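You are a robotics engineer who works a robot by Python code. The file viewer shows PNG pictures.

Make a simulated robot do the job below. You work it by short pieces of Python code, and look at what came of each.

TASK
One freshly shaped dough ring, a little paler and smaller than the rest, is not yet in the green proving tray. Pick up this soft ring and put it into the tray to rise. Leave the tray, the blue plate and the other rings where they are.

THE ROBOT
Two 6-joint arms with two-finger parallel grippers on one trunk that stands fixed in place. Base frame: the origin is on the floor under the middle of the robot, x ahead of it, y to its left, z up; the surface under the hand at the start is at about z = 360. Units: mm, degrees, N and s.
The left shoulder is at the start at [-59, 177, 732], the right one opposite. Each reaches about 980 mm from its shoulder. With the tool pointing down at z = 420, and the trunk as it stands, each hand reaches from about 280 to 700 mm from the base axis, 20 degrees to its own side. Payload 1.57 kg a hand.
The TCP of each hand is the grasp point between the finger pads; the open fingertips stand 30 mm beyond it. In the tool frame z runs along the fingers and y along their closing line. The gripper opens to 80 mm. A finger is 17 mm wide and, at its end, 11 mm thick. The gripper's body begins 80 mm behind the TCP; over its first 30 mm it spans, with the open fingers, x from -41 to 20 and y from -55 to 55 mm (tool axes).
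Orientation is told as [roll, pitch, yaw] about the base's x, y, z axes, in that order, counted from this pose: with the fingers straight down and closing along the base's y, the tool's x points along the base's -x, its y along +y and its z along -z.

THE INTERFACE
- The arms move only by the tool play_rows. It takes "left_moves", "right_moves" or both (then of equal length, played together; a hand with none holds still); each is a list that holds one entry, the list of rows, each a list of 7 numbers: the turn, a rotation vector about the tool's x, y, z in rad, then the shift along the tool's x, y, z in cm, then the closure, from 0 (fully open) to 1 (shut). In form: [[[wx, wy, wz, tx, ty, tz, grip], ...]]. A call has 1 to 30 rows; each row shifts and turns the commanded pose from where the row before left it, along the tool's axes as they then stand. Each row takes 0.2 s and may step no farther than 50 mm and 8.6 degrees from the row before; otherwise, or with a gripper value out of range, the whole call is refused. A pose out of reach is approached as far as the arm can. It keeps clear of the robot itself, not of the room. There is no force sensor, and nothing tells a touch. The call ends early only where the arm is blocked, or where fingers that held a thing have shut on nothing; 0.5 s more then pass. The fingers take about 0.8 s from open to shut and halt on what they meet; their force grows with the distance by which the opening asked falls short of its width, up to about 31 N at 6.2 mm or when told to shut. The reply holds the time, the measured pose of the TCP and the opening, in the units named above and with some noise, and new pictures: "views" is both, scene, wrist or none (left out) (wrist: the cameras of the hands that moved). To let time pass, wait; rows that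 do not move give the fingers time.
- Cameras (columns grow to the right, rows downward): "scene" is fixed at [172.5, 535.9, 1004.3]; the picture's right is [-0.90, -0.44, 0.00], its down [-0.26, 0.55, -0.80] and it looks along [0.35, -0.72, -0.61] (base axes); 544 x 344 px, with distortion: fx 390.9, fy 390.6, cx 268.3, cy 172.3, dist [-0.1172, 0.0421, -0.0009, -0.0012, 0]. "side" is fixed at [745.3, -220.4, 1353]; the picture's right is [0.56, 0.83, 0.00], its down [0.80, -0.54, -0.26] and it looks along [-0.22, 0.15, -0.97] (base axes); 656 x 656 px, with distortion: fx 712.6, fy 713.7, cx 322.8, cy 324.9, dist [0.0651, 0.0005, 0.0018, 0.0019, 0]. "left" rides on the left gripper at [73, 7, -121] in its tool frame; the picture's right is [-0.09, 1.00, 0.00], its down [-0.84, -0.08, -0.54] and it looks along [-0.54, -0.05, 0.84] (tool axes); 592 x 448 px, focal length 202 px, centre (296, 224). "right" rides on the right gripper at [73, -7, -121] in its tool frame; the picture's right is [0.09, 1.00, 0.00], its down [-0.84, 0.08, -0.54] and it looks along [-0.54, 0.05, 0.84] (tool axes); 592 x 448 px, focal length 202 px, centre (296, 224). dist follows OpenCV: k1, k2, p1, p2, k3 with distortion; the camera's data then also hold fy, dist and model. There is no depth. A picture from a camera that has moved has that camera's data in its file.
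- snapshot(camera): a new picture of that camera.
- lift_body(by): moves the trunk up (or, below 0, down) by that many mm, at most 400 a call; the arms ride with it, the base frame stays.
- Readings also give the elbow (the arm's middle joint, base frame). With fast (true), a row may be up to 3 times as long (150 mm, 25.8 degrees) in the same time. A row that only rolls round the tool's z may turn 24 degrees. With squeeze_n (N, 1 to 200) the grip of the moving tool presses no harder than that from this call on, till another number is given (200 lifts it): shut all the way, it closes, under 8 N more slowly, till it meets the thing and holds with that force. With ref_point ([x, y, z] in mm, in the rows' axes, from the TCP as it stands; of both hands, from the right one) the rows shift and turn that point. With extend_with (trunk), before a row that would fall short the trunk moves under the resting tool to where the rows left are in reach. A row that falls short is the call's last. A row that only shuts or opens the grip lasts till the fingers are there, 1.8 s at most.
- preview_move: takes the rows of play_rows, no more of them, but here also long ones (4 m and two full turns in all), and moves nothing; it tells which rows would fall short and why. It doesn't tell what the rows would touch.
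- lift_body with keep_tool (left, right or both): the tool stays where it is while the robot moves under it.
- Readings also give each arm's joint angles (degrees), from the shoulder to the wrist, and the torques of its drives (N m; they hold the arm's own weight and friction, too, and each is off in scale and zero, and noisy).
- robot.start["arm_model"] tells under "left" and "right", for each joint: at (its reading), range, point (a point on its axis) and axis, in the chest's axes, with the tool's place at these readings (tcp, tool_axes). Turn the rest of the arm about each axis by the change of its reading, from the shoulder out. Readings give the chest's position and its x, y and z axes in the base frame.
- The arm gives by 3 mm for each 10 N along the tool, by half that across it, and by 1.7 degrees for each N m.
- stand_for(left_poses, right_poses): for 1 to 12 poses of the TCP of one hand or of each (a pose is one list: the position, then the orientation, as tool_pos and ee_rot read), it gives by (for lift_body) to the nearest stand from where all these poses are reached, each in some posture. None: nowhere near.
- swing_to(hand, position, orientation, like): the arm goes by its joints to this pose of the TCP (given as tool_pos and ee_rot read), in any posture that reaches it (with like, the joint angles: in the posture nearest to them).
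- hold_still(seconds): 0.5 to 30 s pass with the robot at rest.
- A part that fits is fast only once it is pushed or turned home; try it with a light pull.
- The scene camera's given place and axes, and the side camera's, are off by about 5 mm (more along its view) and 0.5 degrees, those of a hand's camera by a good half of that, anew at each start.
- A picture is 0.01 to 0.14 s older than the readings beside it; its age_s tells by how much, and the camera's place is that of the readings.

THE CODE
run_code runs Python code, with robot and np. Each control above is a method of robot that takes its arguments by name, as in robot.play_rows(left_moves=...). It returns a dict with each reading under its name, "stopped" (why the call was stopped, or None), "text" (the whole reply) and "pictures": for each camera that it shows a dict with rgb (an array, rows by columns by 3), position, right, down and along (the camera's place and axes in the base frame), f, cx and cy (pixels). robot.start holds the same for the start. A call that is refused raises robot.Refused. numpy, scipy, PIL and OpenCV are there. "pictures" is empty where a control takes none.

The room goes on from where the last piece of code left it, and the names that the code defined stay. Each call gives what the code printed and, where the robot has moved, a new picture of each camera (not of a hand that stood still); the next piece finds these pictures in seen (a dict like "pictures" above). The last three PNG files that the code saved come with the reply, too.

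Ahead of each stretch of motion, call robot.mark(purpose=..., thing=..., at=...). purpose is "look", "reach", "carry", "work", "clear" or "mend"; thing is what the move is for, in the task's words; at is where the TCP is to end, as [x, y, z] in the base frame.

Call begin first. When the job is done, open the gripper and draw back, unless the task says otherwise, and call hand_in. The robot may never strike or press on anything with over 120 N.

Request:
begin()

```text
The code runs in /workdir/runs/start0.
time_s: 0.0
left_tool_pos: [576.0, 141.5, 674.6]
left_ee_rot: [0.0, 0.1, 0.0]
left_finger_gap: 79.9
left_joint angles: [-3.5, 28.0, 0.0, 88.4, -0.9, 76.0, 3.6]
left_joint torques: [-2.13, -20.17, -2.05, -7.51, -0.2, -0.3, 0.13]
left_elbow: [173.1, 166.0, 989.1]
right_tool_pos: [396.0, -224.8, 711.5]
right_ee_rot: [0.0, -0.1, -0.1]
right_finger_gap: 80.1
right_joint angles: [6.9, -3.1, 0.0, 97.0, 1.7, 76.0, -7.1]
right_joint torques: [0.3, -13.33, -0.22, -9.42, -0.02, -0.03, -0.01]
right_elbow: [9.3, -172.5, 1070.5]
trunk travel left (down, up): [-19.0, 309.0]
chest position: [-87.8, -1.1, 739.5]
chest axes: [[0.97, 0.0, -0.2431], [0.0, 1.0, 0.0], [0.2431, 0.0, 0.97]]
at 0 s; pictures: scene, right, left, side
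```

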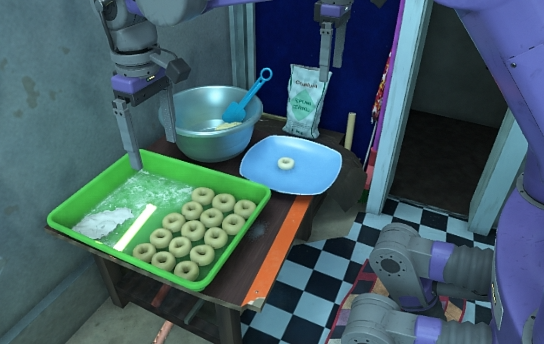

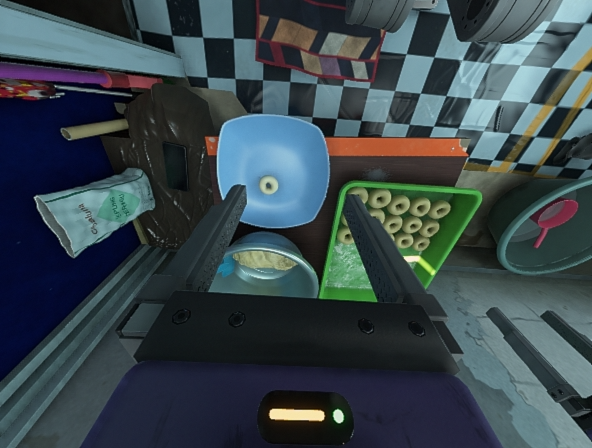

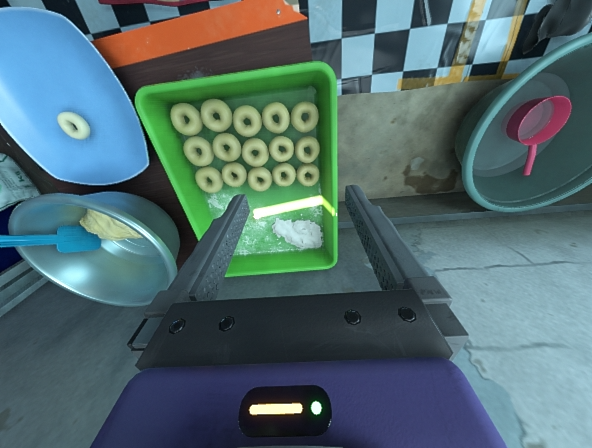

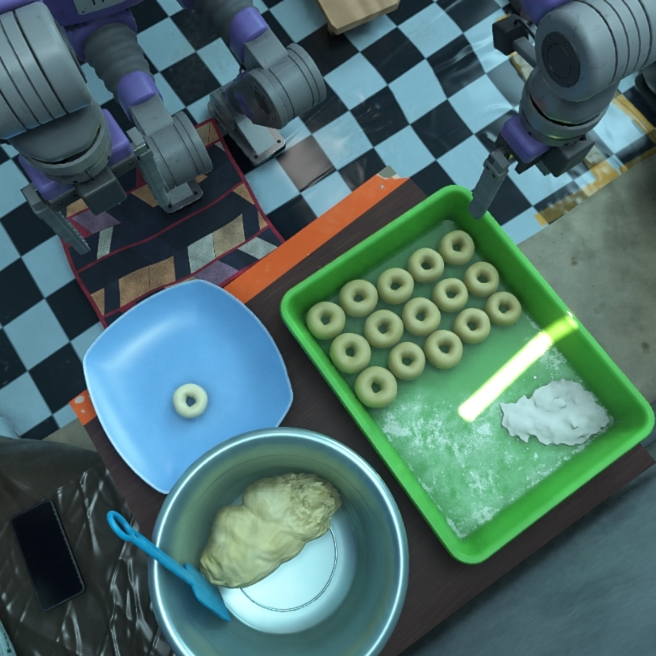

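```python
import cv2
from PIL import Image
S=robot.start
print(S.keys())
P=S['pictures']
for k,v in P.items():
    print(k,{a:(b if a!='rgb' else b.shape) for a,b in v.items()})
def crop(p,x0,y0,x1,y1,s,name):
    im=Image.fromarray(np.asarray(p['rgb']).astype(np.uint8)).crop((x0,y0,x1,y1)).resize(((x1-x0)*s,(y1-y0)*s),Image.BICUBIC)
    im.save(name)
crop(P['side'],150,360,230,440,10,'a.png')
crop(P['scene'],256,140,316,190,14,'b.png')
crop(P['right'],240,160,300,210,14,'c.png')
print(S['arm_model'])
```

```text
dict_keys(['stopped', 'text', 'time_s', 'left_tool_pos', 'left_ee_rot', 'left_finger_gap', 'left_joint angles', 'left_joint torques', 'left_elbow', 'right_tool_pos', 'right_ee_rot', 'right_finger_gap', 'right_joint angles', 'right_joint torques', 'right_elbow', 'trunk travel left (down, up)', 'chest position', 'chest axes', 'pictures', 'arm_model'])
scene {'position': array([ 172.5,  535.9, 1004.3]), 'right': array([-0.9001, -0.4358,  0.    ]), 'down': array([-0.2639,  0.5451, -0.7957]), 'along': array([ 0.3467, -0.7162, -0.6057]), 'f': 390.9, 'cx': 268.3, 'cy': 172.3, 'fy': 390.6, 'dist': array([-0.1172,  0.0421, -0.0009, -0.0012,  0.    ]), 'model': 'radial', 'age_s': 0.049, 'rgb': (344, 544, 3)}
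right {'position': array([ 322.8, -231.2,  834.8]), 'right': array([-9.100e-02,  9.959e-01, -6.000e-04]), 'down': array([0.8372, 0.0769, 0.5415]), 'along': array([ 0.5393,  0.0487, -0.8407]), 'f': 202.4, 'cx': 296.0, 'cy': 224.0, 'age_s': 0.038, 'rgb': (448, 592, 3)}
left {'position': array([502.9, 147.6, 795. ]), 'right': array([9.120e-02, 9.958e-01, 4.000e-04]), 'down': array([ 0.8368, -0.0769,  0.5421]), 'along': array([ 0.5399, -0.0492, -0.8403]), 'f': 202.4, 'cx': 296.0, 'cy': 224.0, 'age_s': 0.038, 'rgb': (448, 592, 3)}
side {'position': array([ 745.3, -220.4, 1353. ]), 'right': array([0.5596, 0.8288, 0.    ]), 'down': array([ 0.7999, -0.54  , -0.2618]), 'along': array([-0.217 ,  0.1465, -0.9651]), 'f': 712.6, 'cx': 322.8, 'cy': 324.9, 'fy': 713.7, 'dist': array([0.0651, 0.0005, 0.0018, 0.0019, 0.    ]), 'model': 'radial', 'age_s': 0.036, 'rgb': (656, 656, 3)}
{'left': {'at': [-3.48, 28.01, 0.0, 88.44, -0.87, 75.95, 3.59], 'range': [[-129.0, 129.0], [-52.0, 84.0], [0.0, 0.0], [28.0, 167.0], [-164.0, 164.0], [-115.0, 115.0], [-172.0, 172.0]], 'point': [[30.0, 176.6, -161.9], [30.0, 176.6, 0.0], [78.3, 173.6, 90.9], [190.9, 166.8, 303.0], [507.0, 147.5, 311.6], [606.8, 141.5, 311.6], [622.6, 141.5, 248.6]], 'axis': [[0.0, 0.0, 1.0], [0.0, 0.0, 0.0], [0.0, 0.0, 0.0], [0.0, 0.0, 0.0], [-0.9982, 0.0607, 0.0], [0.0607, 0.998, 0.0152], [-0.2431, 0.0, 0.97]], 'slides': [False, False, False, False, False, False, False], 'tcp': [660.3, 141.5, 98.2], 'tool_axes': [[-0.97, 0.0, -0.2431], [0.0, 1.0, 0.0], [0.2431, 0.0, -0.97]]}, 'right': {'at': [6.93, -3.15, 0.0, 96.95, 1.73, 76.04, -7.14], 'range': [[-129.0, 129.0], [-52.0, 84.0], [0.0, 0.0], [28.0, 167.0], [-164.0, 164.0], [-115.0, 115.0], [-172.0, 172.0]], 'point': [[30.0, -176.6, -161.9], [30.0, -176.6, 0.0], [24.4, -175.9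, 102.8], [11.3, -174.3, 342.7], [323.5, -212.2, 304.3], [422.7, -224.3, 304.3], [438.5, -224.3, 241.3]], 'axis': [[0.0, 0.0, -1.0], [0.0, 0.0, 0.0], [0.0, 0.0, 0.0], [0.0, 0.0, 0.0], [0.9927, -0.1207, 0.0], [0.1206, 0.9922, 0.0302], [0.2431, 0.0, -0.97]], 'slides': [False, False, False, False, False, False, False], 'tcp': [476.2, -224.3, 90.9], 'tool_axes': [[-0.97, 0.0, -0.2431], [0.0, 1.0, 0.0], [0.2431, 0.0, -0.97]]}}
at 0 s; pictures: a.png, b.png, c.png
```

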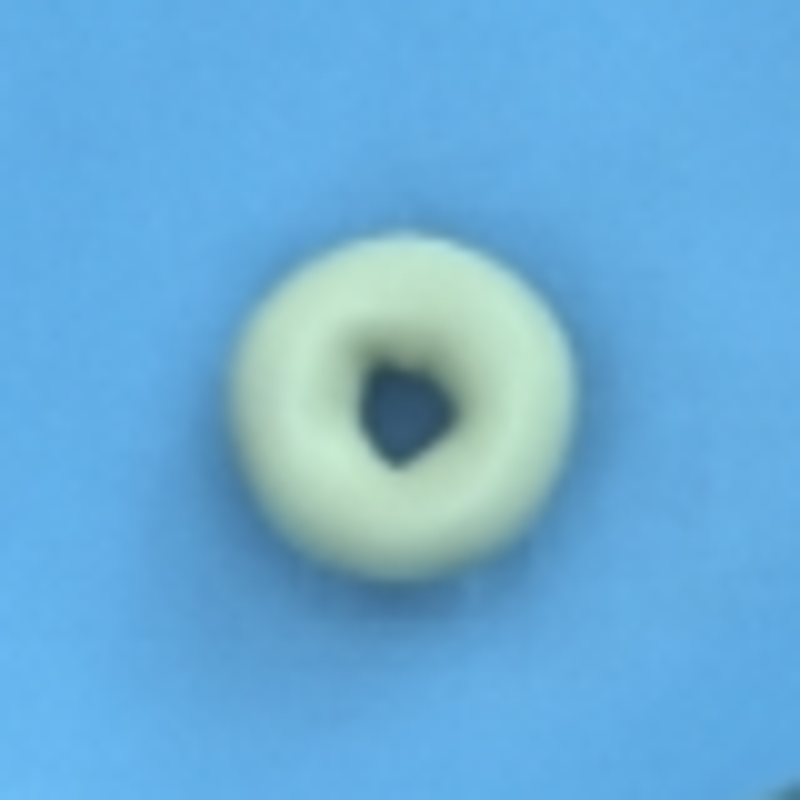

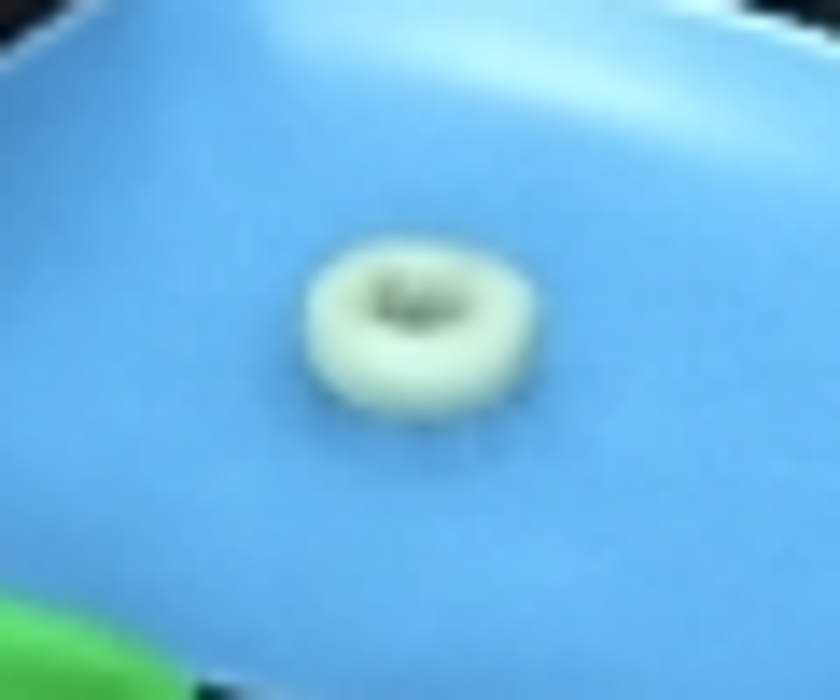

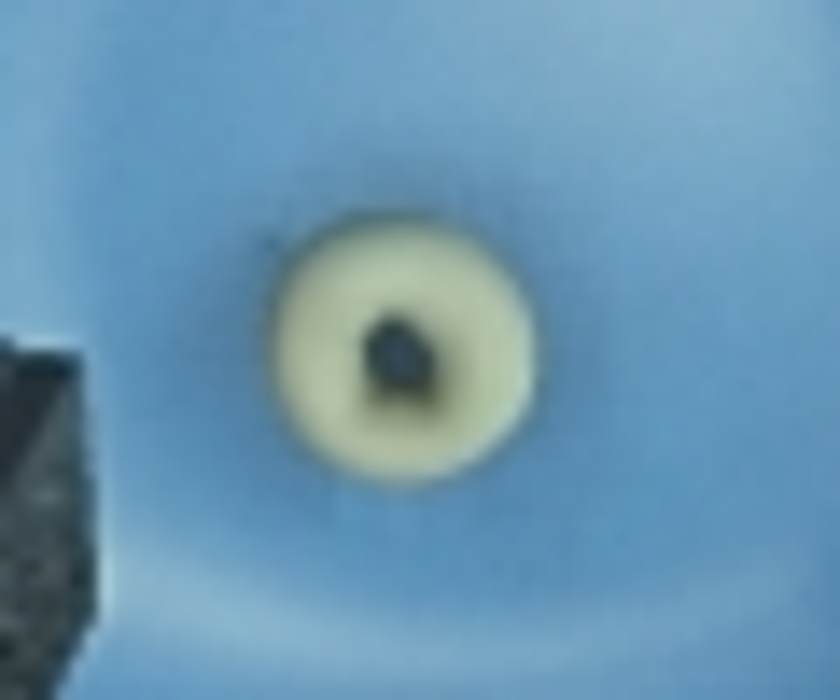

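```python
def ray(p,u,v):
    if 'dist' in p:
        K=np.array([[p['f'],0,p['cx']],[0,p['fy'],p['cy']],[0,0,1]])
        x,y=cv2.undistortPoints(np.array([[[u,v]]],float),K,np.array(p['dist']))[0,0]
    else:
        x,y=(u-p['cx'])/p['f'],(v-p['cy'])/p['f']
    d=x*np.array(p['right'])+y*np.array(p['down'])+np.array(p['along'])
    return np.array(p['position'],float),d/np.linalg.norm(d)
def proj(p,X):
    X=np.atleast_2d(np.array(X,float))-p['position']
    c=np.stack([X@p['right'],X@p['down'],X@p['along']],1)
    K=np.array([[p['f'],0,p['cx']],[0,p.get('fy',p['f']),p['cy']],[0,0,1]])
    return cv2.projectPoints(c,np.zeros(3),np.zeros(3),K,np.array(p.get('dist',np.zeros(5)),float))[0][:,0]
def tri(rs):
    A=np.zeros((3,3));b=np.zeros(3)
    for o,d in rs:
        M=np.eye(3)-np.outer(d,d);A+=M;b+=M@o
    X=np.linalg.solve(A,b)
    return X,[round(float(np.linalg.norm(np.cross(X-o,d))),1) for o,d in rs]
def onz(p,u,v,z):
    o,d=ray(p,u,v);return o+d*(z-o[2])/d[2]
def ringblob(p,u,v,r=25):
    a=np.asarray(p['rgb']).astype(float)
    m=((a[...,1]-a[...,2])>-8)&(a[...,1]>110)&(a[...,0]>95)
    mm=np.zeros(m.shape,np.uint8);cv2.circle(mm,(int(u),int(v)),r,1,-1)
    m=(m&(mm>0)).astype(np.uint8)
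    cs,_=cv2.findContours(m,cv2.RETR_EXTERNAL,cv2.CHAIN_APPROX_NONE)
    c=max(cs,key=cv2.contourArea)
    return cv2.fitEllipse(c)
E={}
for k,(u,v,r) in dict(side=(190,400,25),scene=(286,163,13),right=(269,185,15),left=(73,125,24)).items():
    E[k]=ringblob(P[k],u,v,r);print(k,E[k])
rs={k:ray(P[k],*E[k][0]) for k in E}
print(tri(list(rs.values())))
import itertools
for a,b in itertools.combinations(rs,2): print(a,b,tri([rs[a],rs[b]]))
X=tri(list(rs.values()))[0]
for k in E:
    print(k,(np.array(E[k][1])+1)/P[k]['f']*((X-P[k]['position'])@P[k]['along']))
crop(P['side'],270,170,656,580,3,'a.png')
crop(P['scene'],40,130,350,310,4,'b.png')
crop(P['left'],120,50,360,290,5,'c.png')
```

```text
side ((189.7100067138672, 400.03985595703125), (32.4644889831543, 33.01071548461914), 81.45612335205078)
scene ((285.50433349609375, 162.93690490722656), (10.580410957336426, 15.381051063537598), 91.55693054199219)
right ((268.127197265625, 184.5880584716797), (17.65334701538086, 18.323427200317383), 94.93883514404297)
left ((73.49797058105469, 125.01652526855469), (20.746780395507812, 34.43464279174805), 125.41084289550781)
(array([ 513.49510011, -282.52476228,  365.66179441]), [4.7, 2.5, 2.0, 1.3])
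side scene (array([ 511.88274126, -282.9334586 ,  364.66636713]), [3.3, 3.3])
side right (array([ 511.6055101 , -282.74197799,  375.28522679]), [1.3, 1.3])
side left (array([ 511.99187438, -283.87482614,  365.18679126]), [2.9, 2.9])
scene right (array([ 516.01184022, -282.83835514,  362.8043655 ]), [0.7, 0.7])
scene left (array([ 515.05249549, -283.42342004,  363.08472912]), [0.8, 0.8])
right left (array([ 515.12208949, -282.28888846,  365.64776874]), [0.5, 0.5])
side [46.68312592 47.44511457]
scene [32.32685426 45.72789795]
right [45.59626734 47.23421228]
left [41.65145882 67.86772747]
at 0 s; pictures: a.png, b.png, c.png
```

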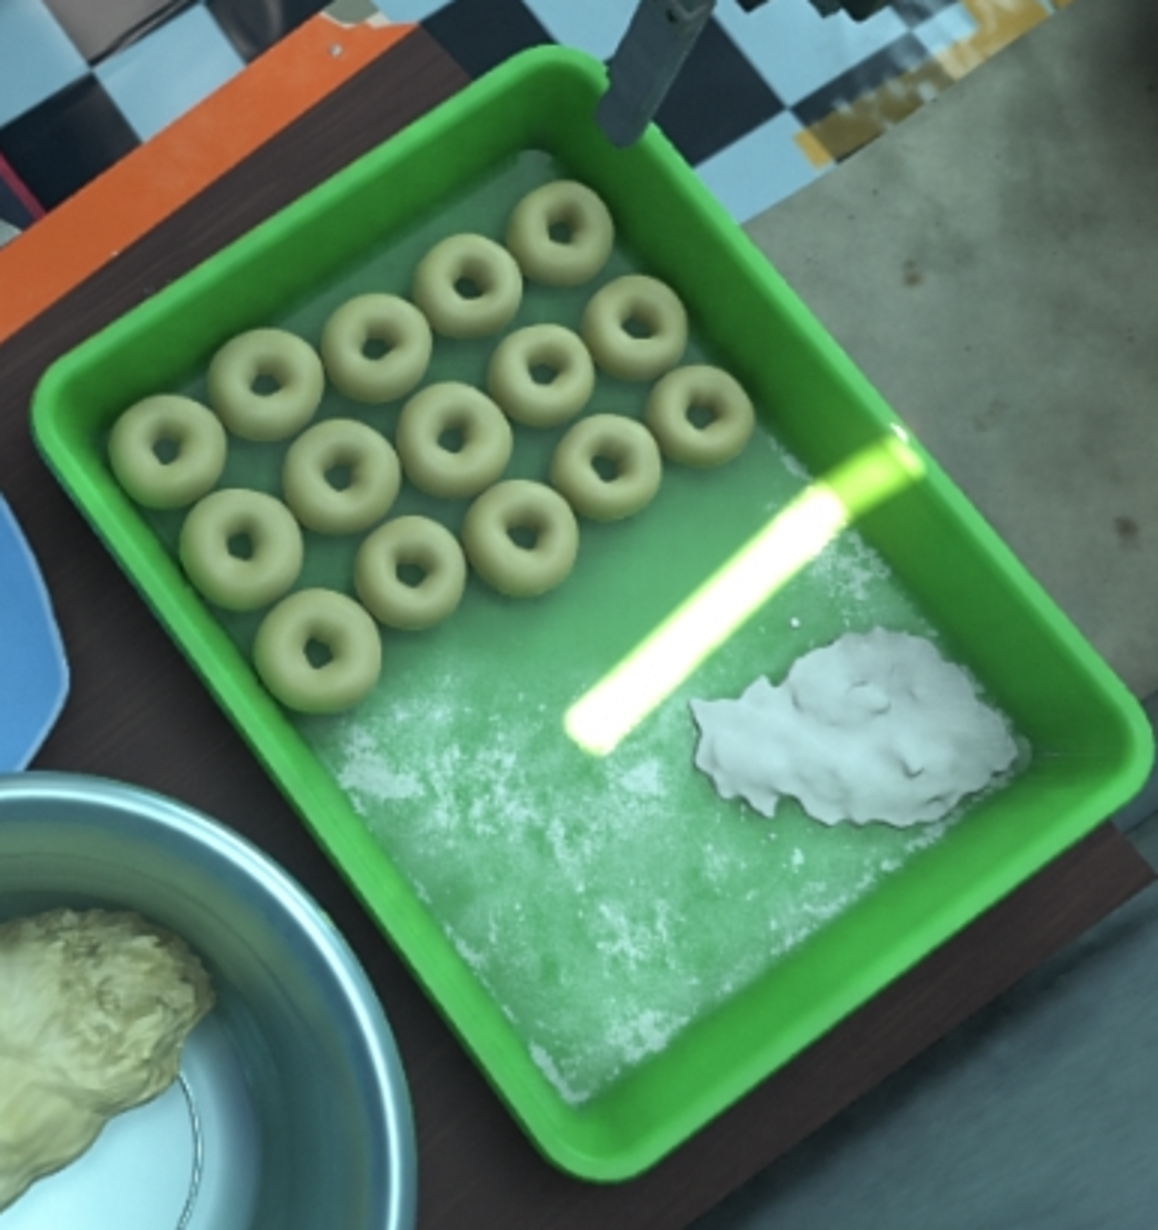

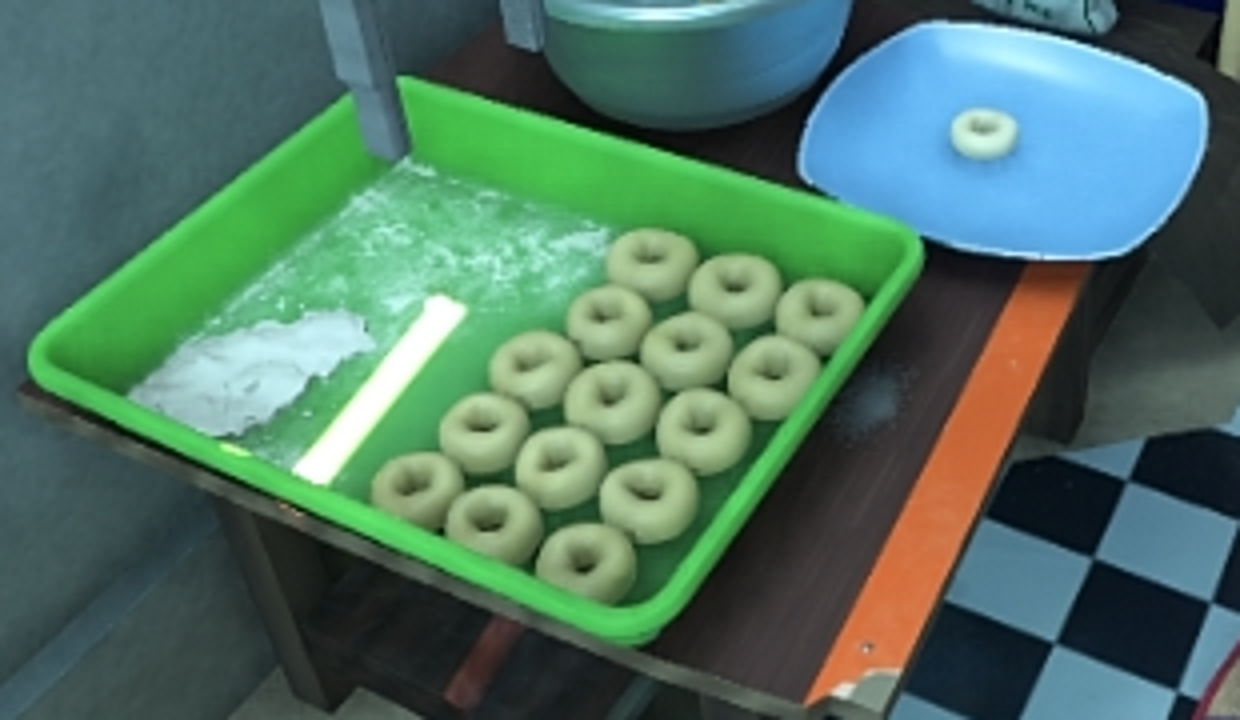

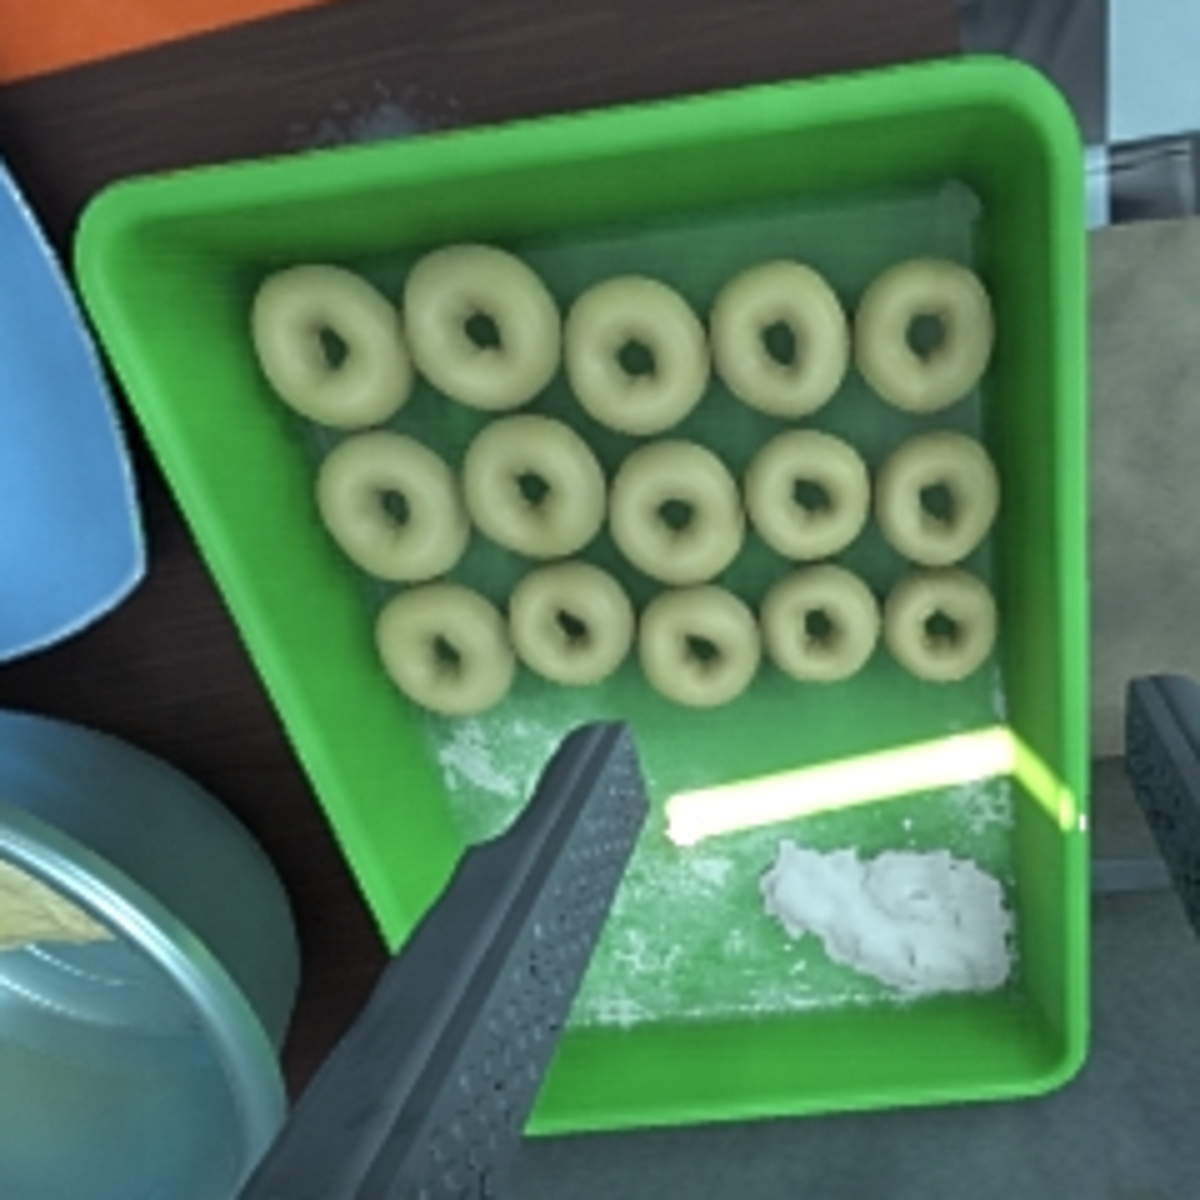

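```python
def sd(x,y): return ray(P['side'],270+(x+.5)/3-.5,170+(y+.5)/3-.5)
def sc(x,y): return ray(P['scene'],40+(x+.5)/4-.5,130+(y+.5)/4-.5)
def lf(x,y): return ray(P['left'],120+(x+.5)/5-.5,50+(y+.5)/5-.5)
rings=[((167,451),(820,316),(332,346)),((265,384),(773,377),(482,327)),((377,347),(704,431),(637,356)),((468,285),(649,499),(781,338)),((560,233),(586,565),(925,335)),
((241,549),(735,291),(393,506)),((342,476),(686,351),(535,486)),((454,439),(612,403),(677,512)),((541,375),(561,467),(808,495)),((635,328),(494,526),(938,498)),
((318,651),(652,265),(446,649)),((410,573),(608,322),(572,623)),((521,538),(535,370),(700,646)),((607,467),(484,432),(820,624)),((700,415),(417,491),(941,625))]
TR=[]
for a,b,c in rings:
    r=tri([sd(*a),sc(*b),lf(*c)]);TR.append(r[0]);print(np.round(r[0],1),r[1])
TR=np.array(TR)
print('light end',tri([sd(583,735),sc(447,303),lf(675,820)]))
print('speck',tri([sd(795,622),lf(908,823)]))
print('flour tip',tri([sd(692,700),sc(375,343),lf(783,842)]))
print('floor corner', tri([sd(578,1103),sc(410,158)]))
print('floor corner', tri([sd(545,150),lf(968,187)]))
print('rim near right',tri([sd(42,400),sc(915,243),lf(95,210)]))
print('rim near left',tri([sd(560,52),sc(640,632),lf(1045,85)]))
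print('rim far left',tri([sd(1147,752),sc(35,360),lf(1070,1075)]))
print('rim far right',tri([sd(605,1172),sc(395,77)]))
crop(P['side'],60,260,430,656,3,'a.png')
crop(P['scene'],140,55,360,210,5,'b.png')
crop(P['right'],190,100,400,310,5,'c.png')
```

```text
[522.9 -62.2 369. ] [3.3, 1.9, 1.4]
[521.8  -4.3 369.8] [3.5, 2.0, 1.5]
[536.   50.6 370.4] [2.5, 0.5, 2.2]
[535.2 105.6 371.3] [2.8, 1.0, 1.9]
[538.8 158.3 373.3] [3.0, 0.7, 2.4]
[581.4 -60.2 367.9] [2.8, 1.5, 1.3]
[ 5.790e+02 -3.000e-01  3.695e+02] [2.6, 1.3, 1.4]
[593.9  54.5 369.9] [2.6, 1.0, 1.6]
[591.4 107.8 370.7] [2.7, 0.3, 2.4]
[597.3 159.  372.7] [2.6, 0.4, 2.8]
[641.5 -58.2 368.1] [2.8, 0.9, 2.1]
[635.2  -0.8 369.1] [2.8, 0.6, 2.3]
[650.3  52.3 369.2] [2.5, 0.2, 2.4]
[645.1 106.1 370.8] [2.3, 0.3, 2.1]
[649.4 157.8 372.5] [2.6, 0.2, 2.4]
light end (array([740.48930996,  22.23755975, 361.33624196]), [2.5, 0.9, 1.6])
speck (array([752.34258273, 136.00527221, 361.67857903]), [2.1, 2.1])
flour tip (array([755.15285913,  73.12282013, 364.43683648]), [2.5, 0.4, 2.8])
floor corner (array([863.47975883, -81.92826914, 362.70368218]), [3.2, 3.2])
floor corner (array([496.17259446, 178.59678157, 366.5469902 ]), [0.1, 0.1])
rim near right (array([ 478.66389354, -102.77161462,  410.5829893 ]), [2.4, 2.6, 1.7])
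rim near left (array([472.60875697, 199.34428943, 409.03502051]), [3.1, 2.1, 1.0])
rim far left (array([878.48192978, 206.85263344, 412.4699945 ]), [1.8, 2.9, 4.2])
rim far right (array([882.20956181, -98.58633665, 414.91095035]), [6.3, 6.3])
at 0 s; pictures: a.png, b.png, c.png
```

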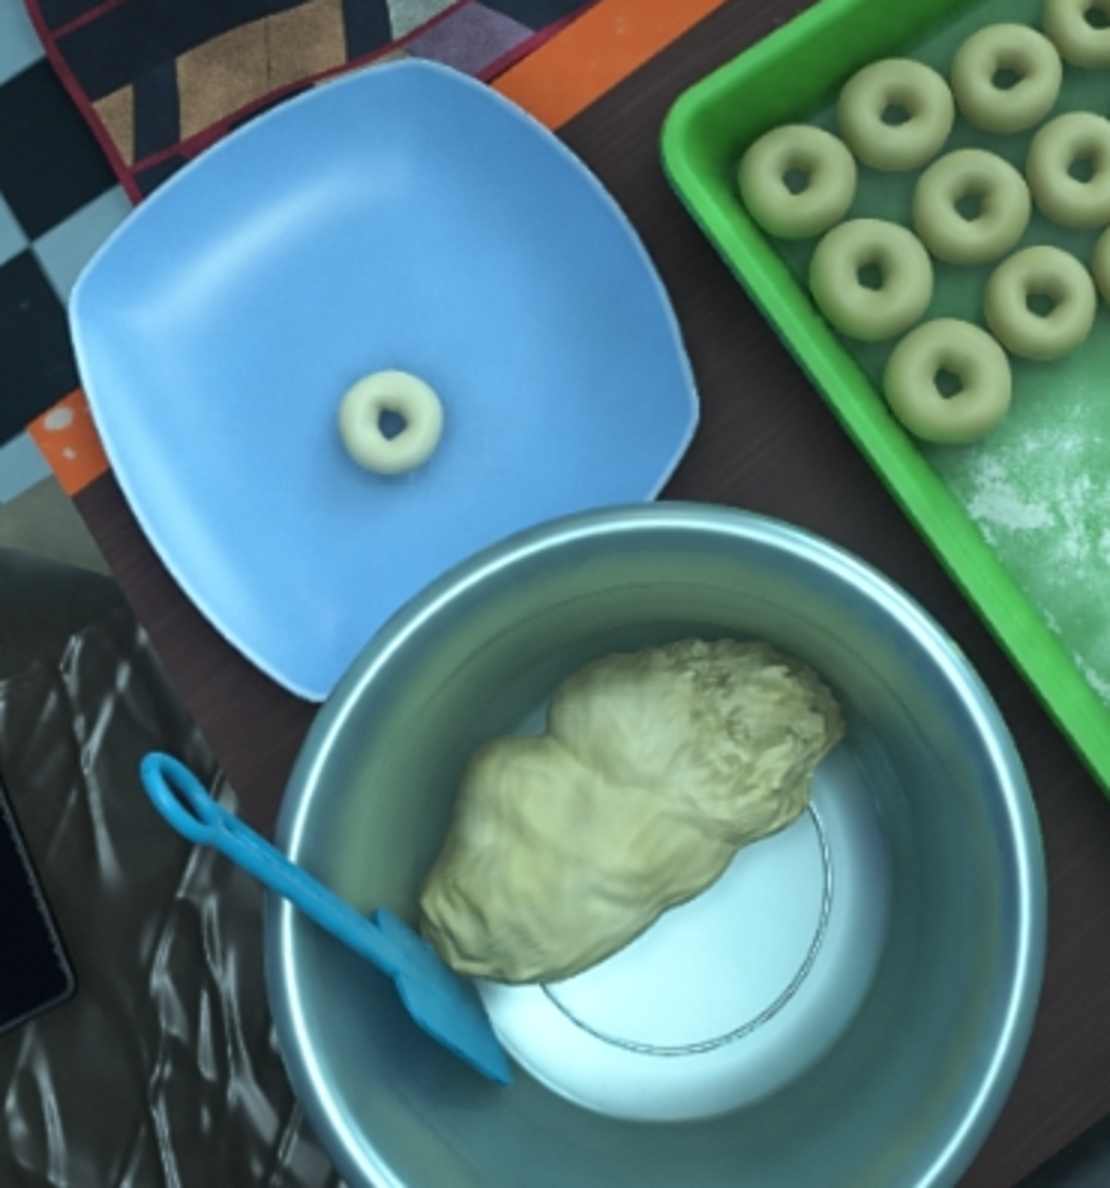

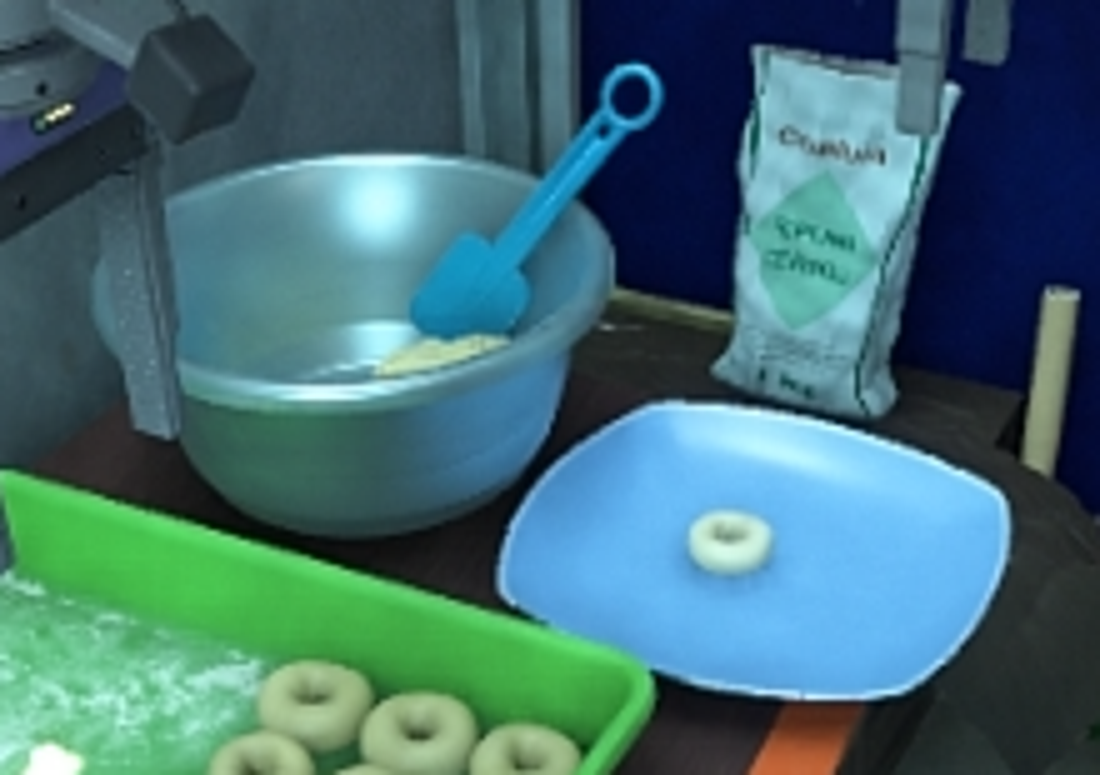

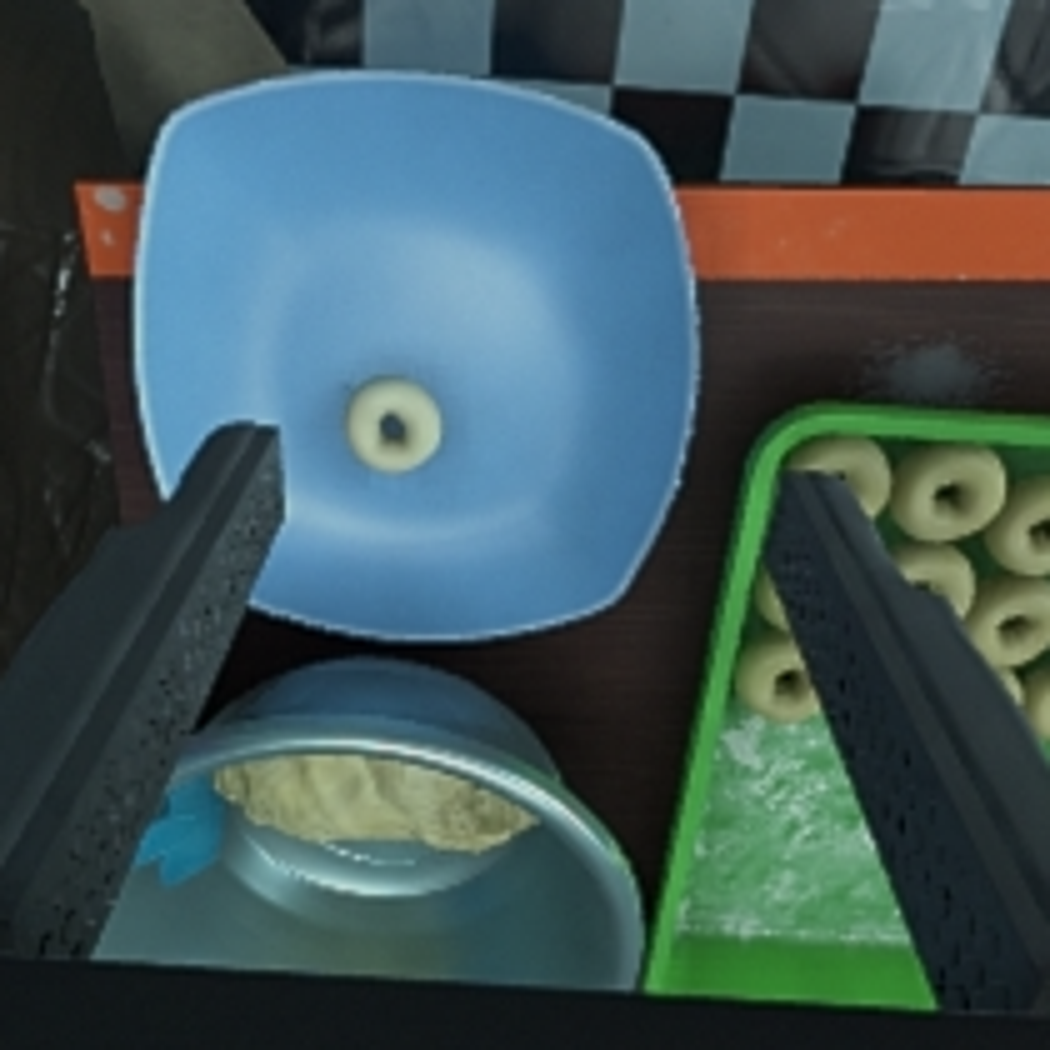

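```python
from scipy.spatial.transform import Rotation as Rot
from scipy.optimize import least_squares
def sd2(x,y): return ray(P['side'],60+(x+.5)/3-.5,260+(y+.5)/3-.5)
def sc2(x,y): return ray(P['scene'],140+(x+.5)/5-.5,55+(y+.5)/5-.5)
def rt2(x,y): return ray(P['right'],190+(x+.5)/5-.5,100+(y+.5)/5-.5)
rr=[sd2(*q) for q in [(660,502),(450,570),(320,710),(266,900),(330,1160),(1045,900),(960,650),(960,1180)]]+[sc2(*q) for q in [(380,154),(613,265),(95,290),(330,410),(520,355),(200,183)]]+[rt2(*q) for q in [(340,735),(640,930),(520,775)]]
def f(q):
    return [np.linalg.norm((o+d*(q[2]-o[2])/d[2])[:2]-q[:2])-q[3] for o,d in rr]
r=least_squares(f,[760,-280,480,150]);print('bowl',r.x,np.round(r.fun,1))
print('spatula end',tri([sd2(178,795),sc2(632,95)]))
print('plate corners',tri([sd2(72,305),sc2(1003,495),rt2(167,120)]),tri([sd2(410,58),sc2(900,693),rt2(645,140)]),tri([sd2(697,415),sc2(500,590),rt2(617,603)]))
R0=np.diag([-1.,1,-1])
def RM(e): return Rot.from_euler('xyz',e,degrees=True).as_matrix()@R0
def rows_from(p,R,poses):
    rows=[]
    for (q,Q,g) in poses:
        w=Rot.from_matrix(R.T@Q).as_rotvec(); t=R.T@(np.array(q)-p)/10
        rows.append([*map(float,w),*map(float,t),float(g)]);p,R=np.array(q,float),Q
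    return rows
p0=np.array(S['right_tool_pos']);Rs=RM(S['right_ee_rot'])
for th in (0,10,15,20,25):
    Q=RM([0,-th,0])
    g=np.array([514,-282.5,363])-30*Q[:,2]
    t=np.array([708,-18,365])-30*Q[:,2]
    ps=[(g,Q,0),(g+[0,0,110],Q,0),([560,-80,500],Q,0),(t+[0,0,60],Q,0),(t,Q,0)]
    print(th,robot.preview_move(right_moves=[rows_from(p0,Rs,ps)])['text'])
    print(robot.stand_for(right_poses=[[*g,0,-th,0],[*t,0,-th,0]])['text'])
```

```text
bowl [ 753.67784747 -285.52352424  482.15291423  148.49860249] [  2.7   3.2   4.3   3.3   2.5  -1.2   0.9  -0.2  -3.4  -0.5  -3.7  10.
  -3.6   1.7 -11.4   0.5  -5.2]
spatula end (array([ 630.03205504, -400.14284611,  562.64357906]), [2.5, 2.5])
plate corners (array([ 385.65972698, -375.58436325,  377.51152952]), [2.9, 1.5, 1.9]) (array([ 374.84249765, -181.66825533,  383.51466597]), [6.3, 4.7, 1.9]) (array([ 592.50024853, -163.56074299,  386.79521664]), [3.7, 2.3, 2.0])
0 right hand would fall short: row 4, 5 (row 4: the arm is stretched; short by 29.0 mm and 0.0 degrees; no clear posture reaches the last pose from here; it does with the tool turned by [0.0, -30.0, 0.0] degrees about the base axes; with extend_with the robot looks for a place from which the rows are in reach)
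by: None
10 every row is in reach
by: None
15 every row is in reach
by: None
20 every row is in reach
by: 0.0
25 every row is in reach
by: 0.0
at 0 s; pictures: scene, side
```

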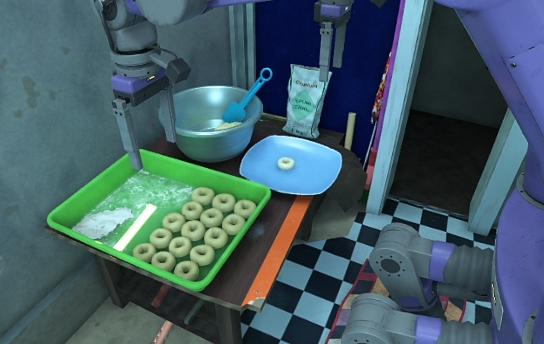

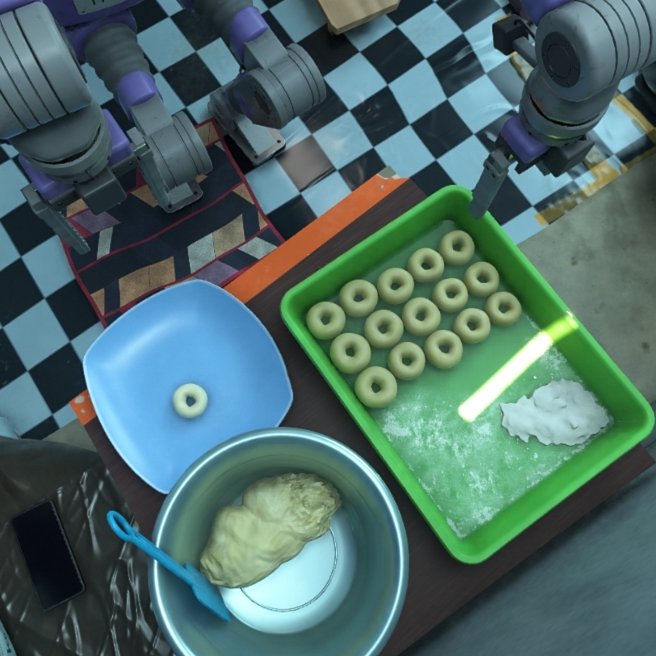

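```python
from scipy.spatial.transform import Slerp
def line(p,R,g0,q,Q,g1,n):
    sl=Slerp([0,1],Rot.from_matrix([R,Q]));out=[]
    for i in range(1,n+1):
        u=i/n;s=u*u*(3-2*u)
        out.append((p+(np.array(q)-p)*s,sl(s).as_matrix(),g0+(g1-g0)*s))
    return out
Q=RM([0,-20,0])
G=np.array([516,-282.5,361])-30*Q[:,2]
pre=G-60*Q[:,2]
robot.mark(purpose="reach",thing="pale dough ring",at=[float(x) for x in pre])
r1=robot.play_rows(right_moves=[rows_from(p0,Rs,line(p0,Rs,0,pre,Q,0.16,11))],views="both")
print(pre,r1['text'])
P1=r1['pictures']
print({a:b for a,b in P1['right'].items() if a!='rgb'})
crop(P1['right'],200,110,400,270,6,'a.png')
crop(P1['scene'],240,90,340,200,9,'b.png')
```

```text
[ 485.2181871  -282.5         445.57233587] time_s: 2.6
left_tool_pos: [576.0, 141.5, 674.6]
left_ee_rot: [0.0, 0.1, 0.0]
left_finger_gap: 79.9
left_joint angles: [-3.5, 28.0, 0.0, 88.4, -0.9, 75.9, 3.6]
left_joint torques: [-1.97, -20.07, -1.76, -8.78, -0.28, -0.28, 0.09]
left_elbow: [173.1, 166.0, 989.1]
right_tool_pos: [484.1, -282.4, 445.8]
right_ee_rot: [0.1, -19.8, 0.1]
right_finger_gap: 68.1
right_joint angles: [12.7, 33.4, 0.0, 141.8, 8.5, 57.1, -15.3]
right_joint torques: [0.52, -19.68, -0.2, -5.23, 0.01, -0.25, 0.02]
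right_elbow: [189.9, -218.7, 963.5]
right joints allow a turn about the tool's z of: [180.0, -150.0]
trunk travel left (down, up): [-19.0, 309.0]
chest position: [-87.7, -1.1, 739.6]
chest axes: [[0.97, 0.0, -0.2432], [0.0, 1.0, 0.0], [0.2432, 0.0, 0.97]]
{'position': array([ 374. , -290.4,  537. ]), 'right': array([-0.0869,  0.9959, -0.0283]), 'down': array([0.6054, 0.0754, 0.7923]), 'along': array([ 0.7911,  0.0518, -0.6094]), 'f': 202.4, 'cx': 296.0, 'cy': 224.0, 'age_s': 0.034}
at 3 s; pictures: scene, right, side, a.png, b.png
```

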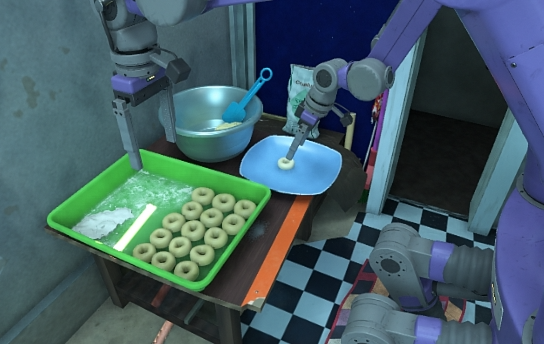

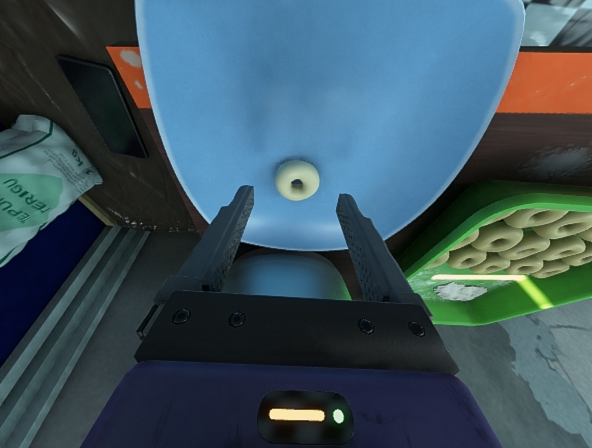

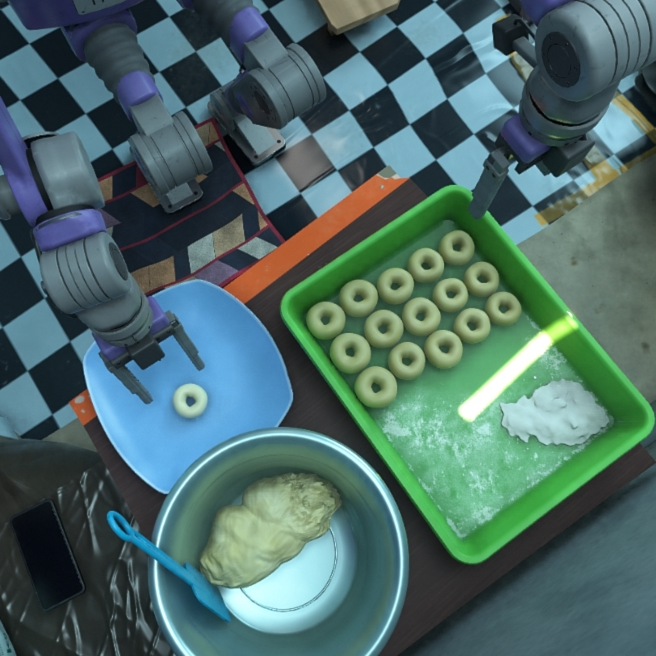

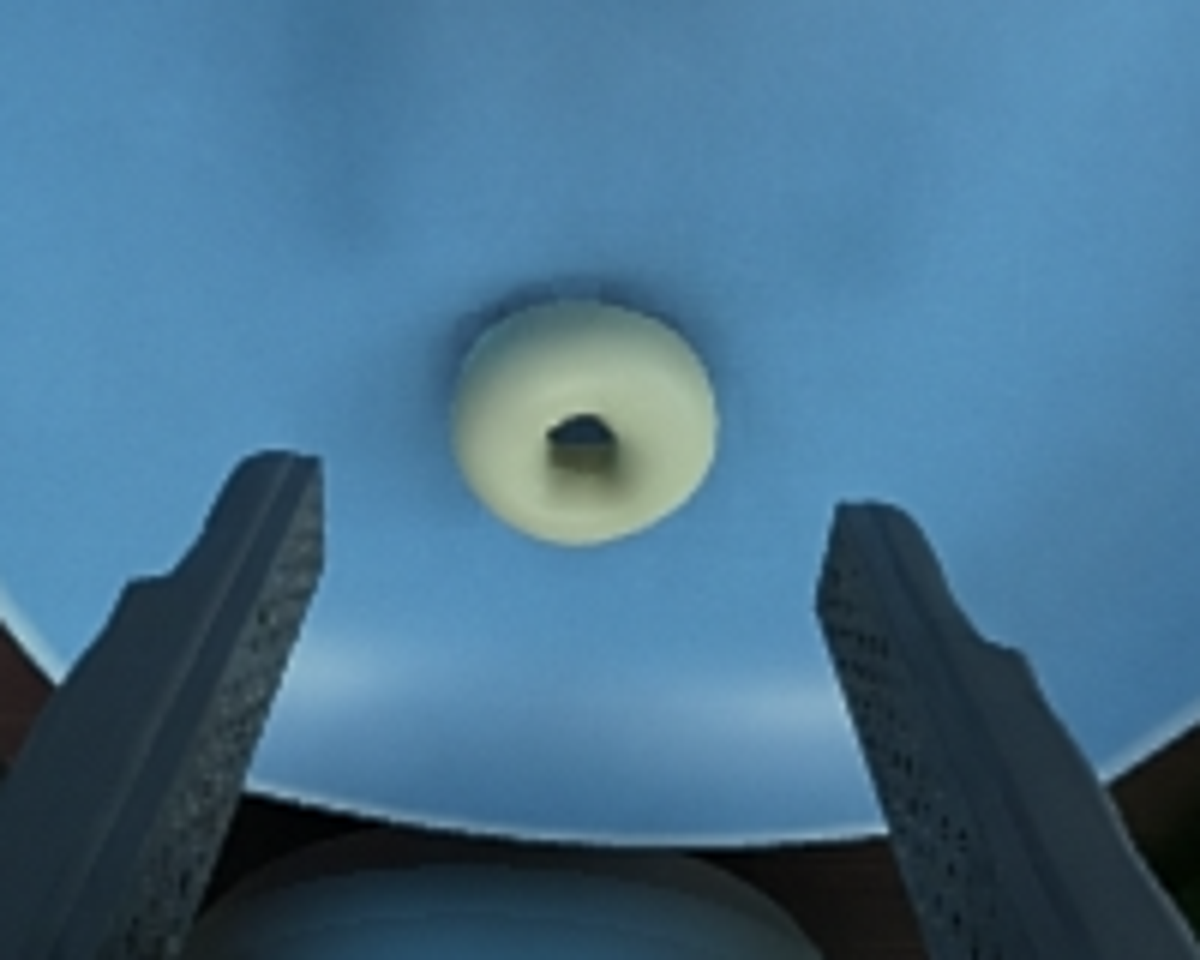

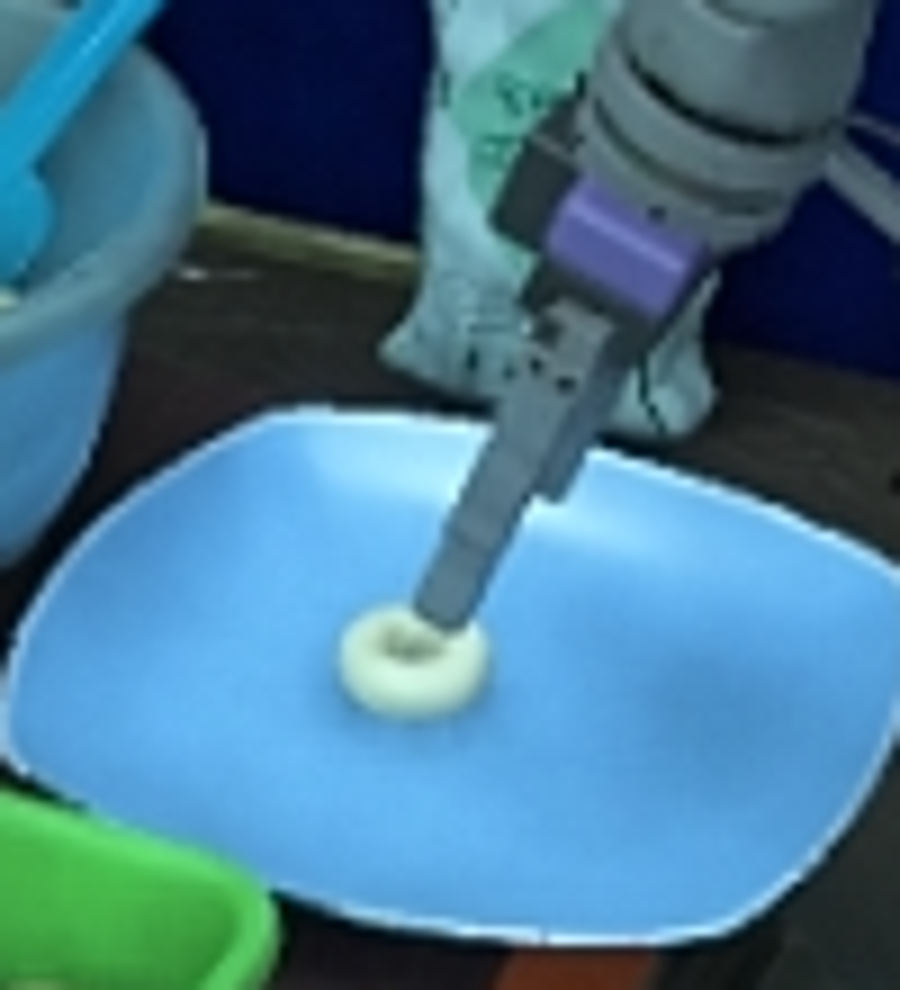

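```python
pt=np.array(r1['right_tool_pos']);Rt=RM(r1['right_ee_rot'])
tips=np.array([pt+Rt@np.array([x,y,30]) for y in(-34,34) for x in (8.5,-8.5)])
print('tips in hand crop',(proj(P1['right'],tips)-[200,110])*6)
tips2=np.array([pt+Rt@np.array([x,y,30]) for y in(-34,42) for x in (8.5,-8.5)])
print('tips scene crop',(proj(P1['scene'],tips2)-[240,90]+.5)*9)
print('tips side crop',(proj(P1['side'],tips)-[110,320]+.5)*9)
c=(200+586/6,110+423/6)
ra=ray(P1['right'],*c); rb=ray(P['right'],240+404/14,160+352/14); rl=ray(P['left'],74.0,125.5)
rsn=ray(P['scene'],285.5,163); rsd=ray(P['side'],189.9,400.2)
print(tri([ra,rb]),tri([ra,rl]),tri([ra,rsn]),tri([ra,rsd]),tri([ra,rb,rl,rsn,rsd]),sep='\n')
X=tri([ra,rb,rl,rsn,rsd])[0]
print('width',(719-452)/6/202.4*((X-P1['right']['position'])@P1['right']['along']))
crop(P1['side'],110,320,230,430,9,'a.png')
```

```text
tips in hand crop [[335.23633751 452.57930219]
 [337.27939374 565.98000368]
 [837.29796745 494.81778824]
 [812.99930299 603.8433856 ]]
tips scene crop [[549.34918504 490.17383401]
 [501.90007934 462.0126037 ]
 [451.73548607 618.60470907]
 [401.88750805 588.68149542]]
Traceback (most recent call last):
  File "code6", line 7, in <module>
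    print('tips side crop',(proj(P1['side'],tips)-[110,320]+.5)*9)
                                 ~~^^^^^^^^
KeyError: 'side'
at 3 s; pictures: none, as the robot has not moved
```

```python
P1['side']=robot.snapshot(camera='side')['pictures']['side']
print('tips side crop',(proj(P1['side'],tips)-[110,320]+.5)*9)
c=(200+586/6,110+423/6)
for du,dv in((0,0),(1.0,-0.7)):
    ra=ray(P1['right'],c[0]+du,c[1]+dv); rb=ray(P['right'],240+404/14+du,160+352/14+dv); rl=ray(P['left'],74.0,125.5)
    rsn=ray(P['scene'],285.5,163); rsd=ray(P['side'],189.9,400.2)
    print(tri([ra,rb]),tri([ra,rl]),tri([ra,rsn]),tri([ra,rsd]),tri([ra,rb,rl,rsn,rsd]),sep='\n')
    X=tri([ra,rb,rl,rsn,rsd])[0]
    print('width',(719-452)/6/202.4*((X-P1['right']['position'])@P1['right']['along']))
crop(P1['side'],110,320,230,430,9,'a.png')
```

```text
tips side crop [[396.18290374 663.84028159]
 [443.0199781  747.16745648]
 [791.96093308 408.18102639]
 [841.99105251 488.04164711]]
(array([ 515.38084239, -280.63529511,  369.7357674 ]), [0.4, 0.4])
(array([ 516.18108992, -280.42748995,  367.7760755 ]), [1.0, 1.0])
(array([ 515.88104118, -280.47464182,  365.9669918 ]), [2.3, 2.3])
(array([ 511.56108005, -282.63111949,  374.7413291 ]), [1.4, 1.4])
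(array([ 514.32373876, -281.06889304,  367.64262823]), [2.3, 1.7, 1.6, 3.1, 5.3])
width 47.20426399515414
(array([ 513.54808871, -278.97005271,  370.13608443]), [1.2, 1.2])
(array([ 515.76612948, -279.75513621,  367.80592745]), [0.4, 0.4])
(array([ 515.18430685, -279.59304506,  366.26905293]), [1.8, 1.8])
(array([ 511.30137963, -282.16497036,  373.92540094]), [1.9, 1.9])
(array([ 513.73997553, -280.1970782 ,  367.63191041]), [2.0, 2.1, 1.9, 2.5, 5.5])
width 47.11409353099009
at 3 s; pictures: a.png
```

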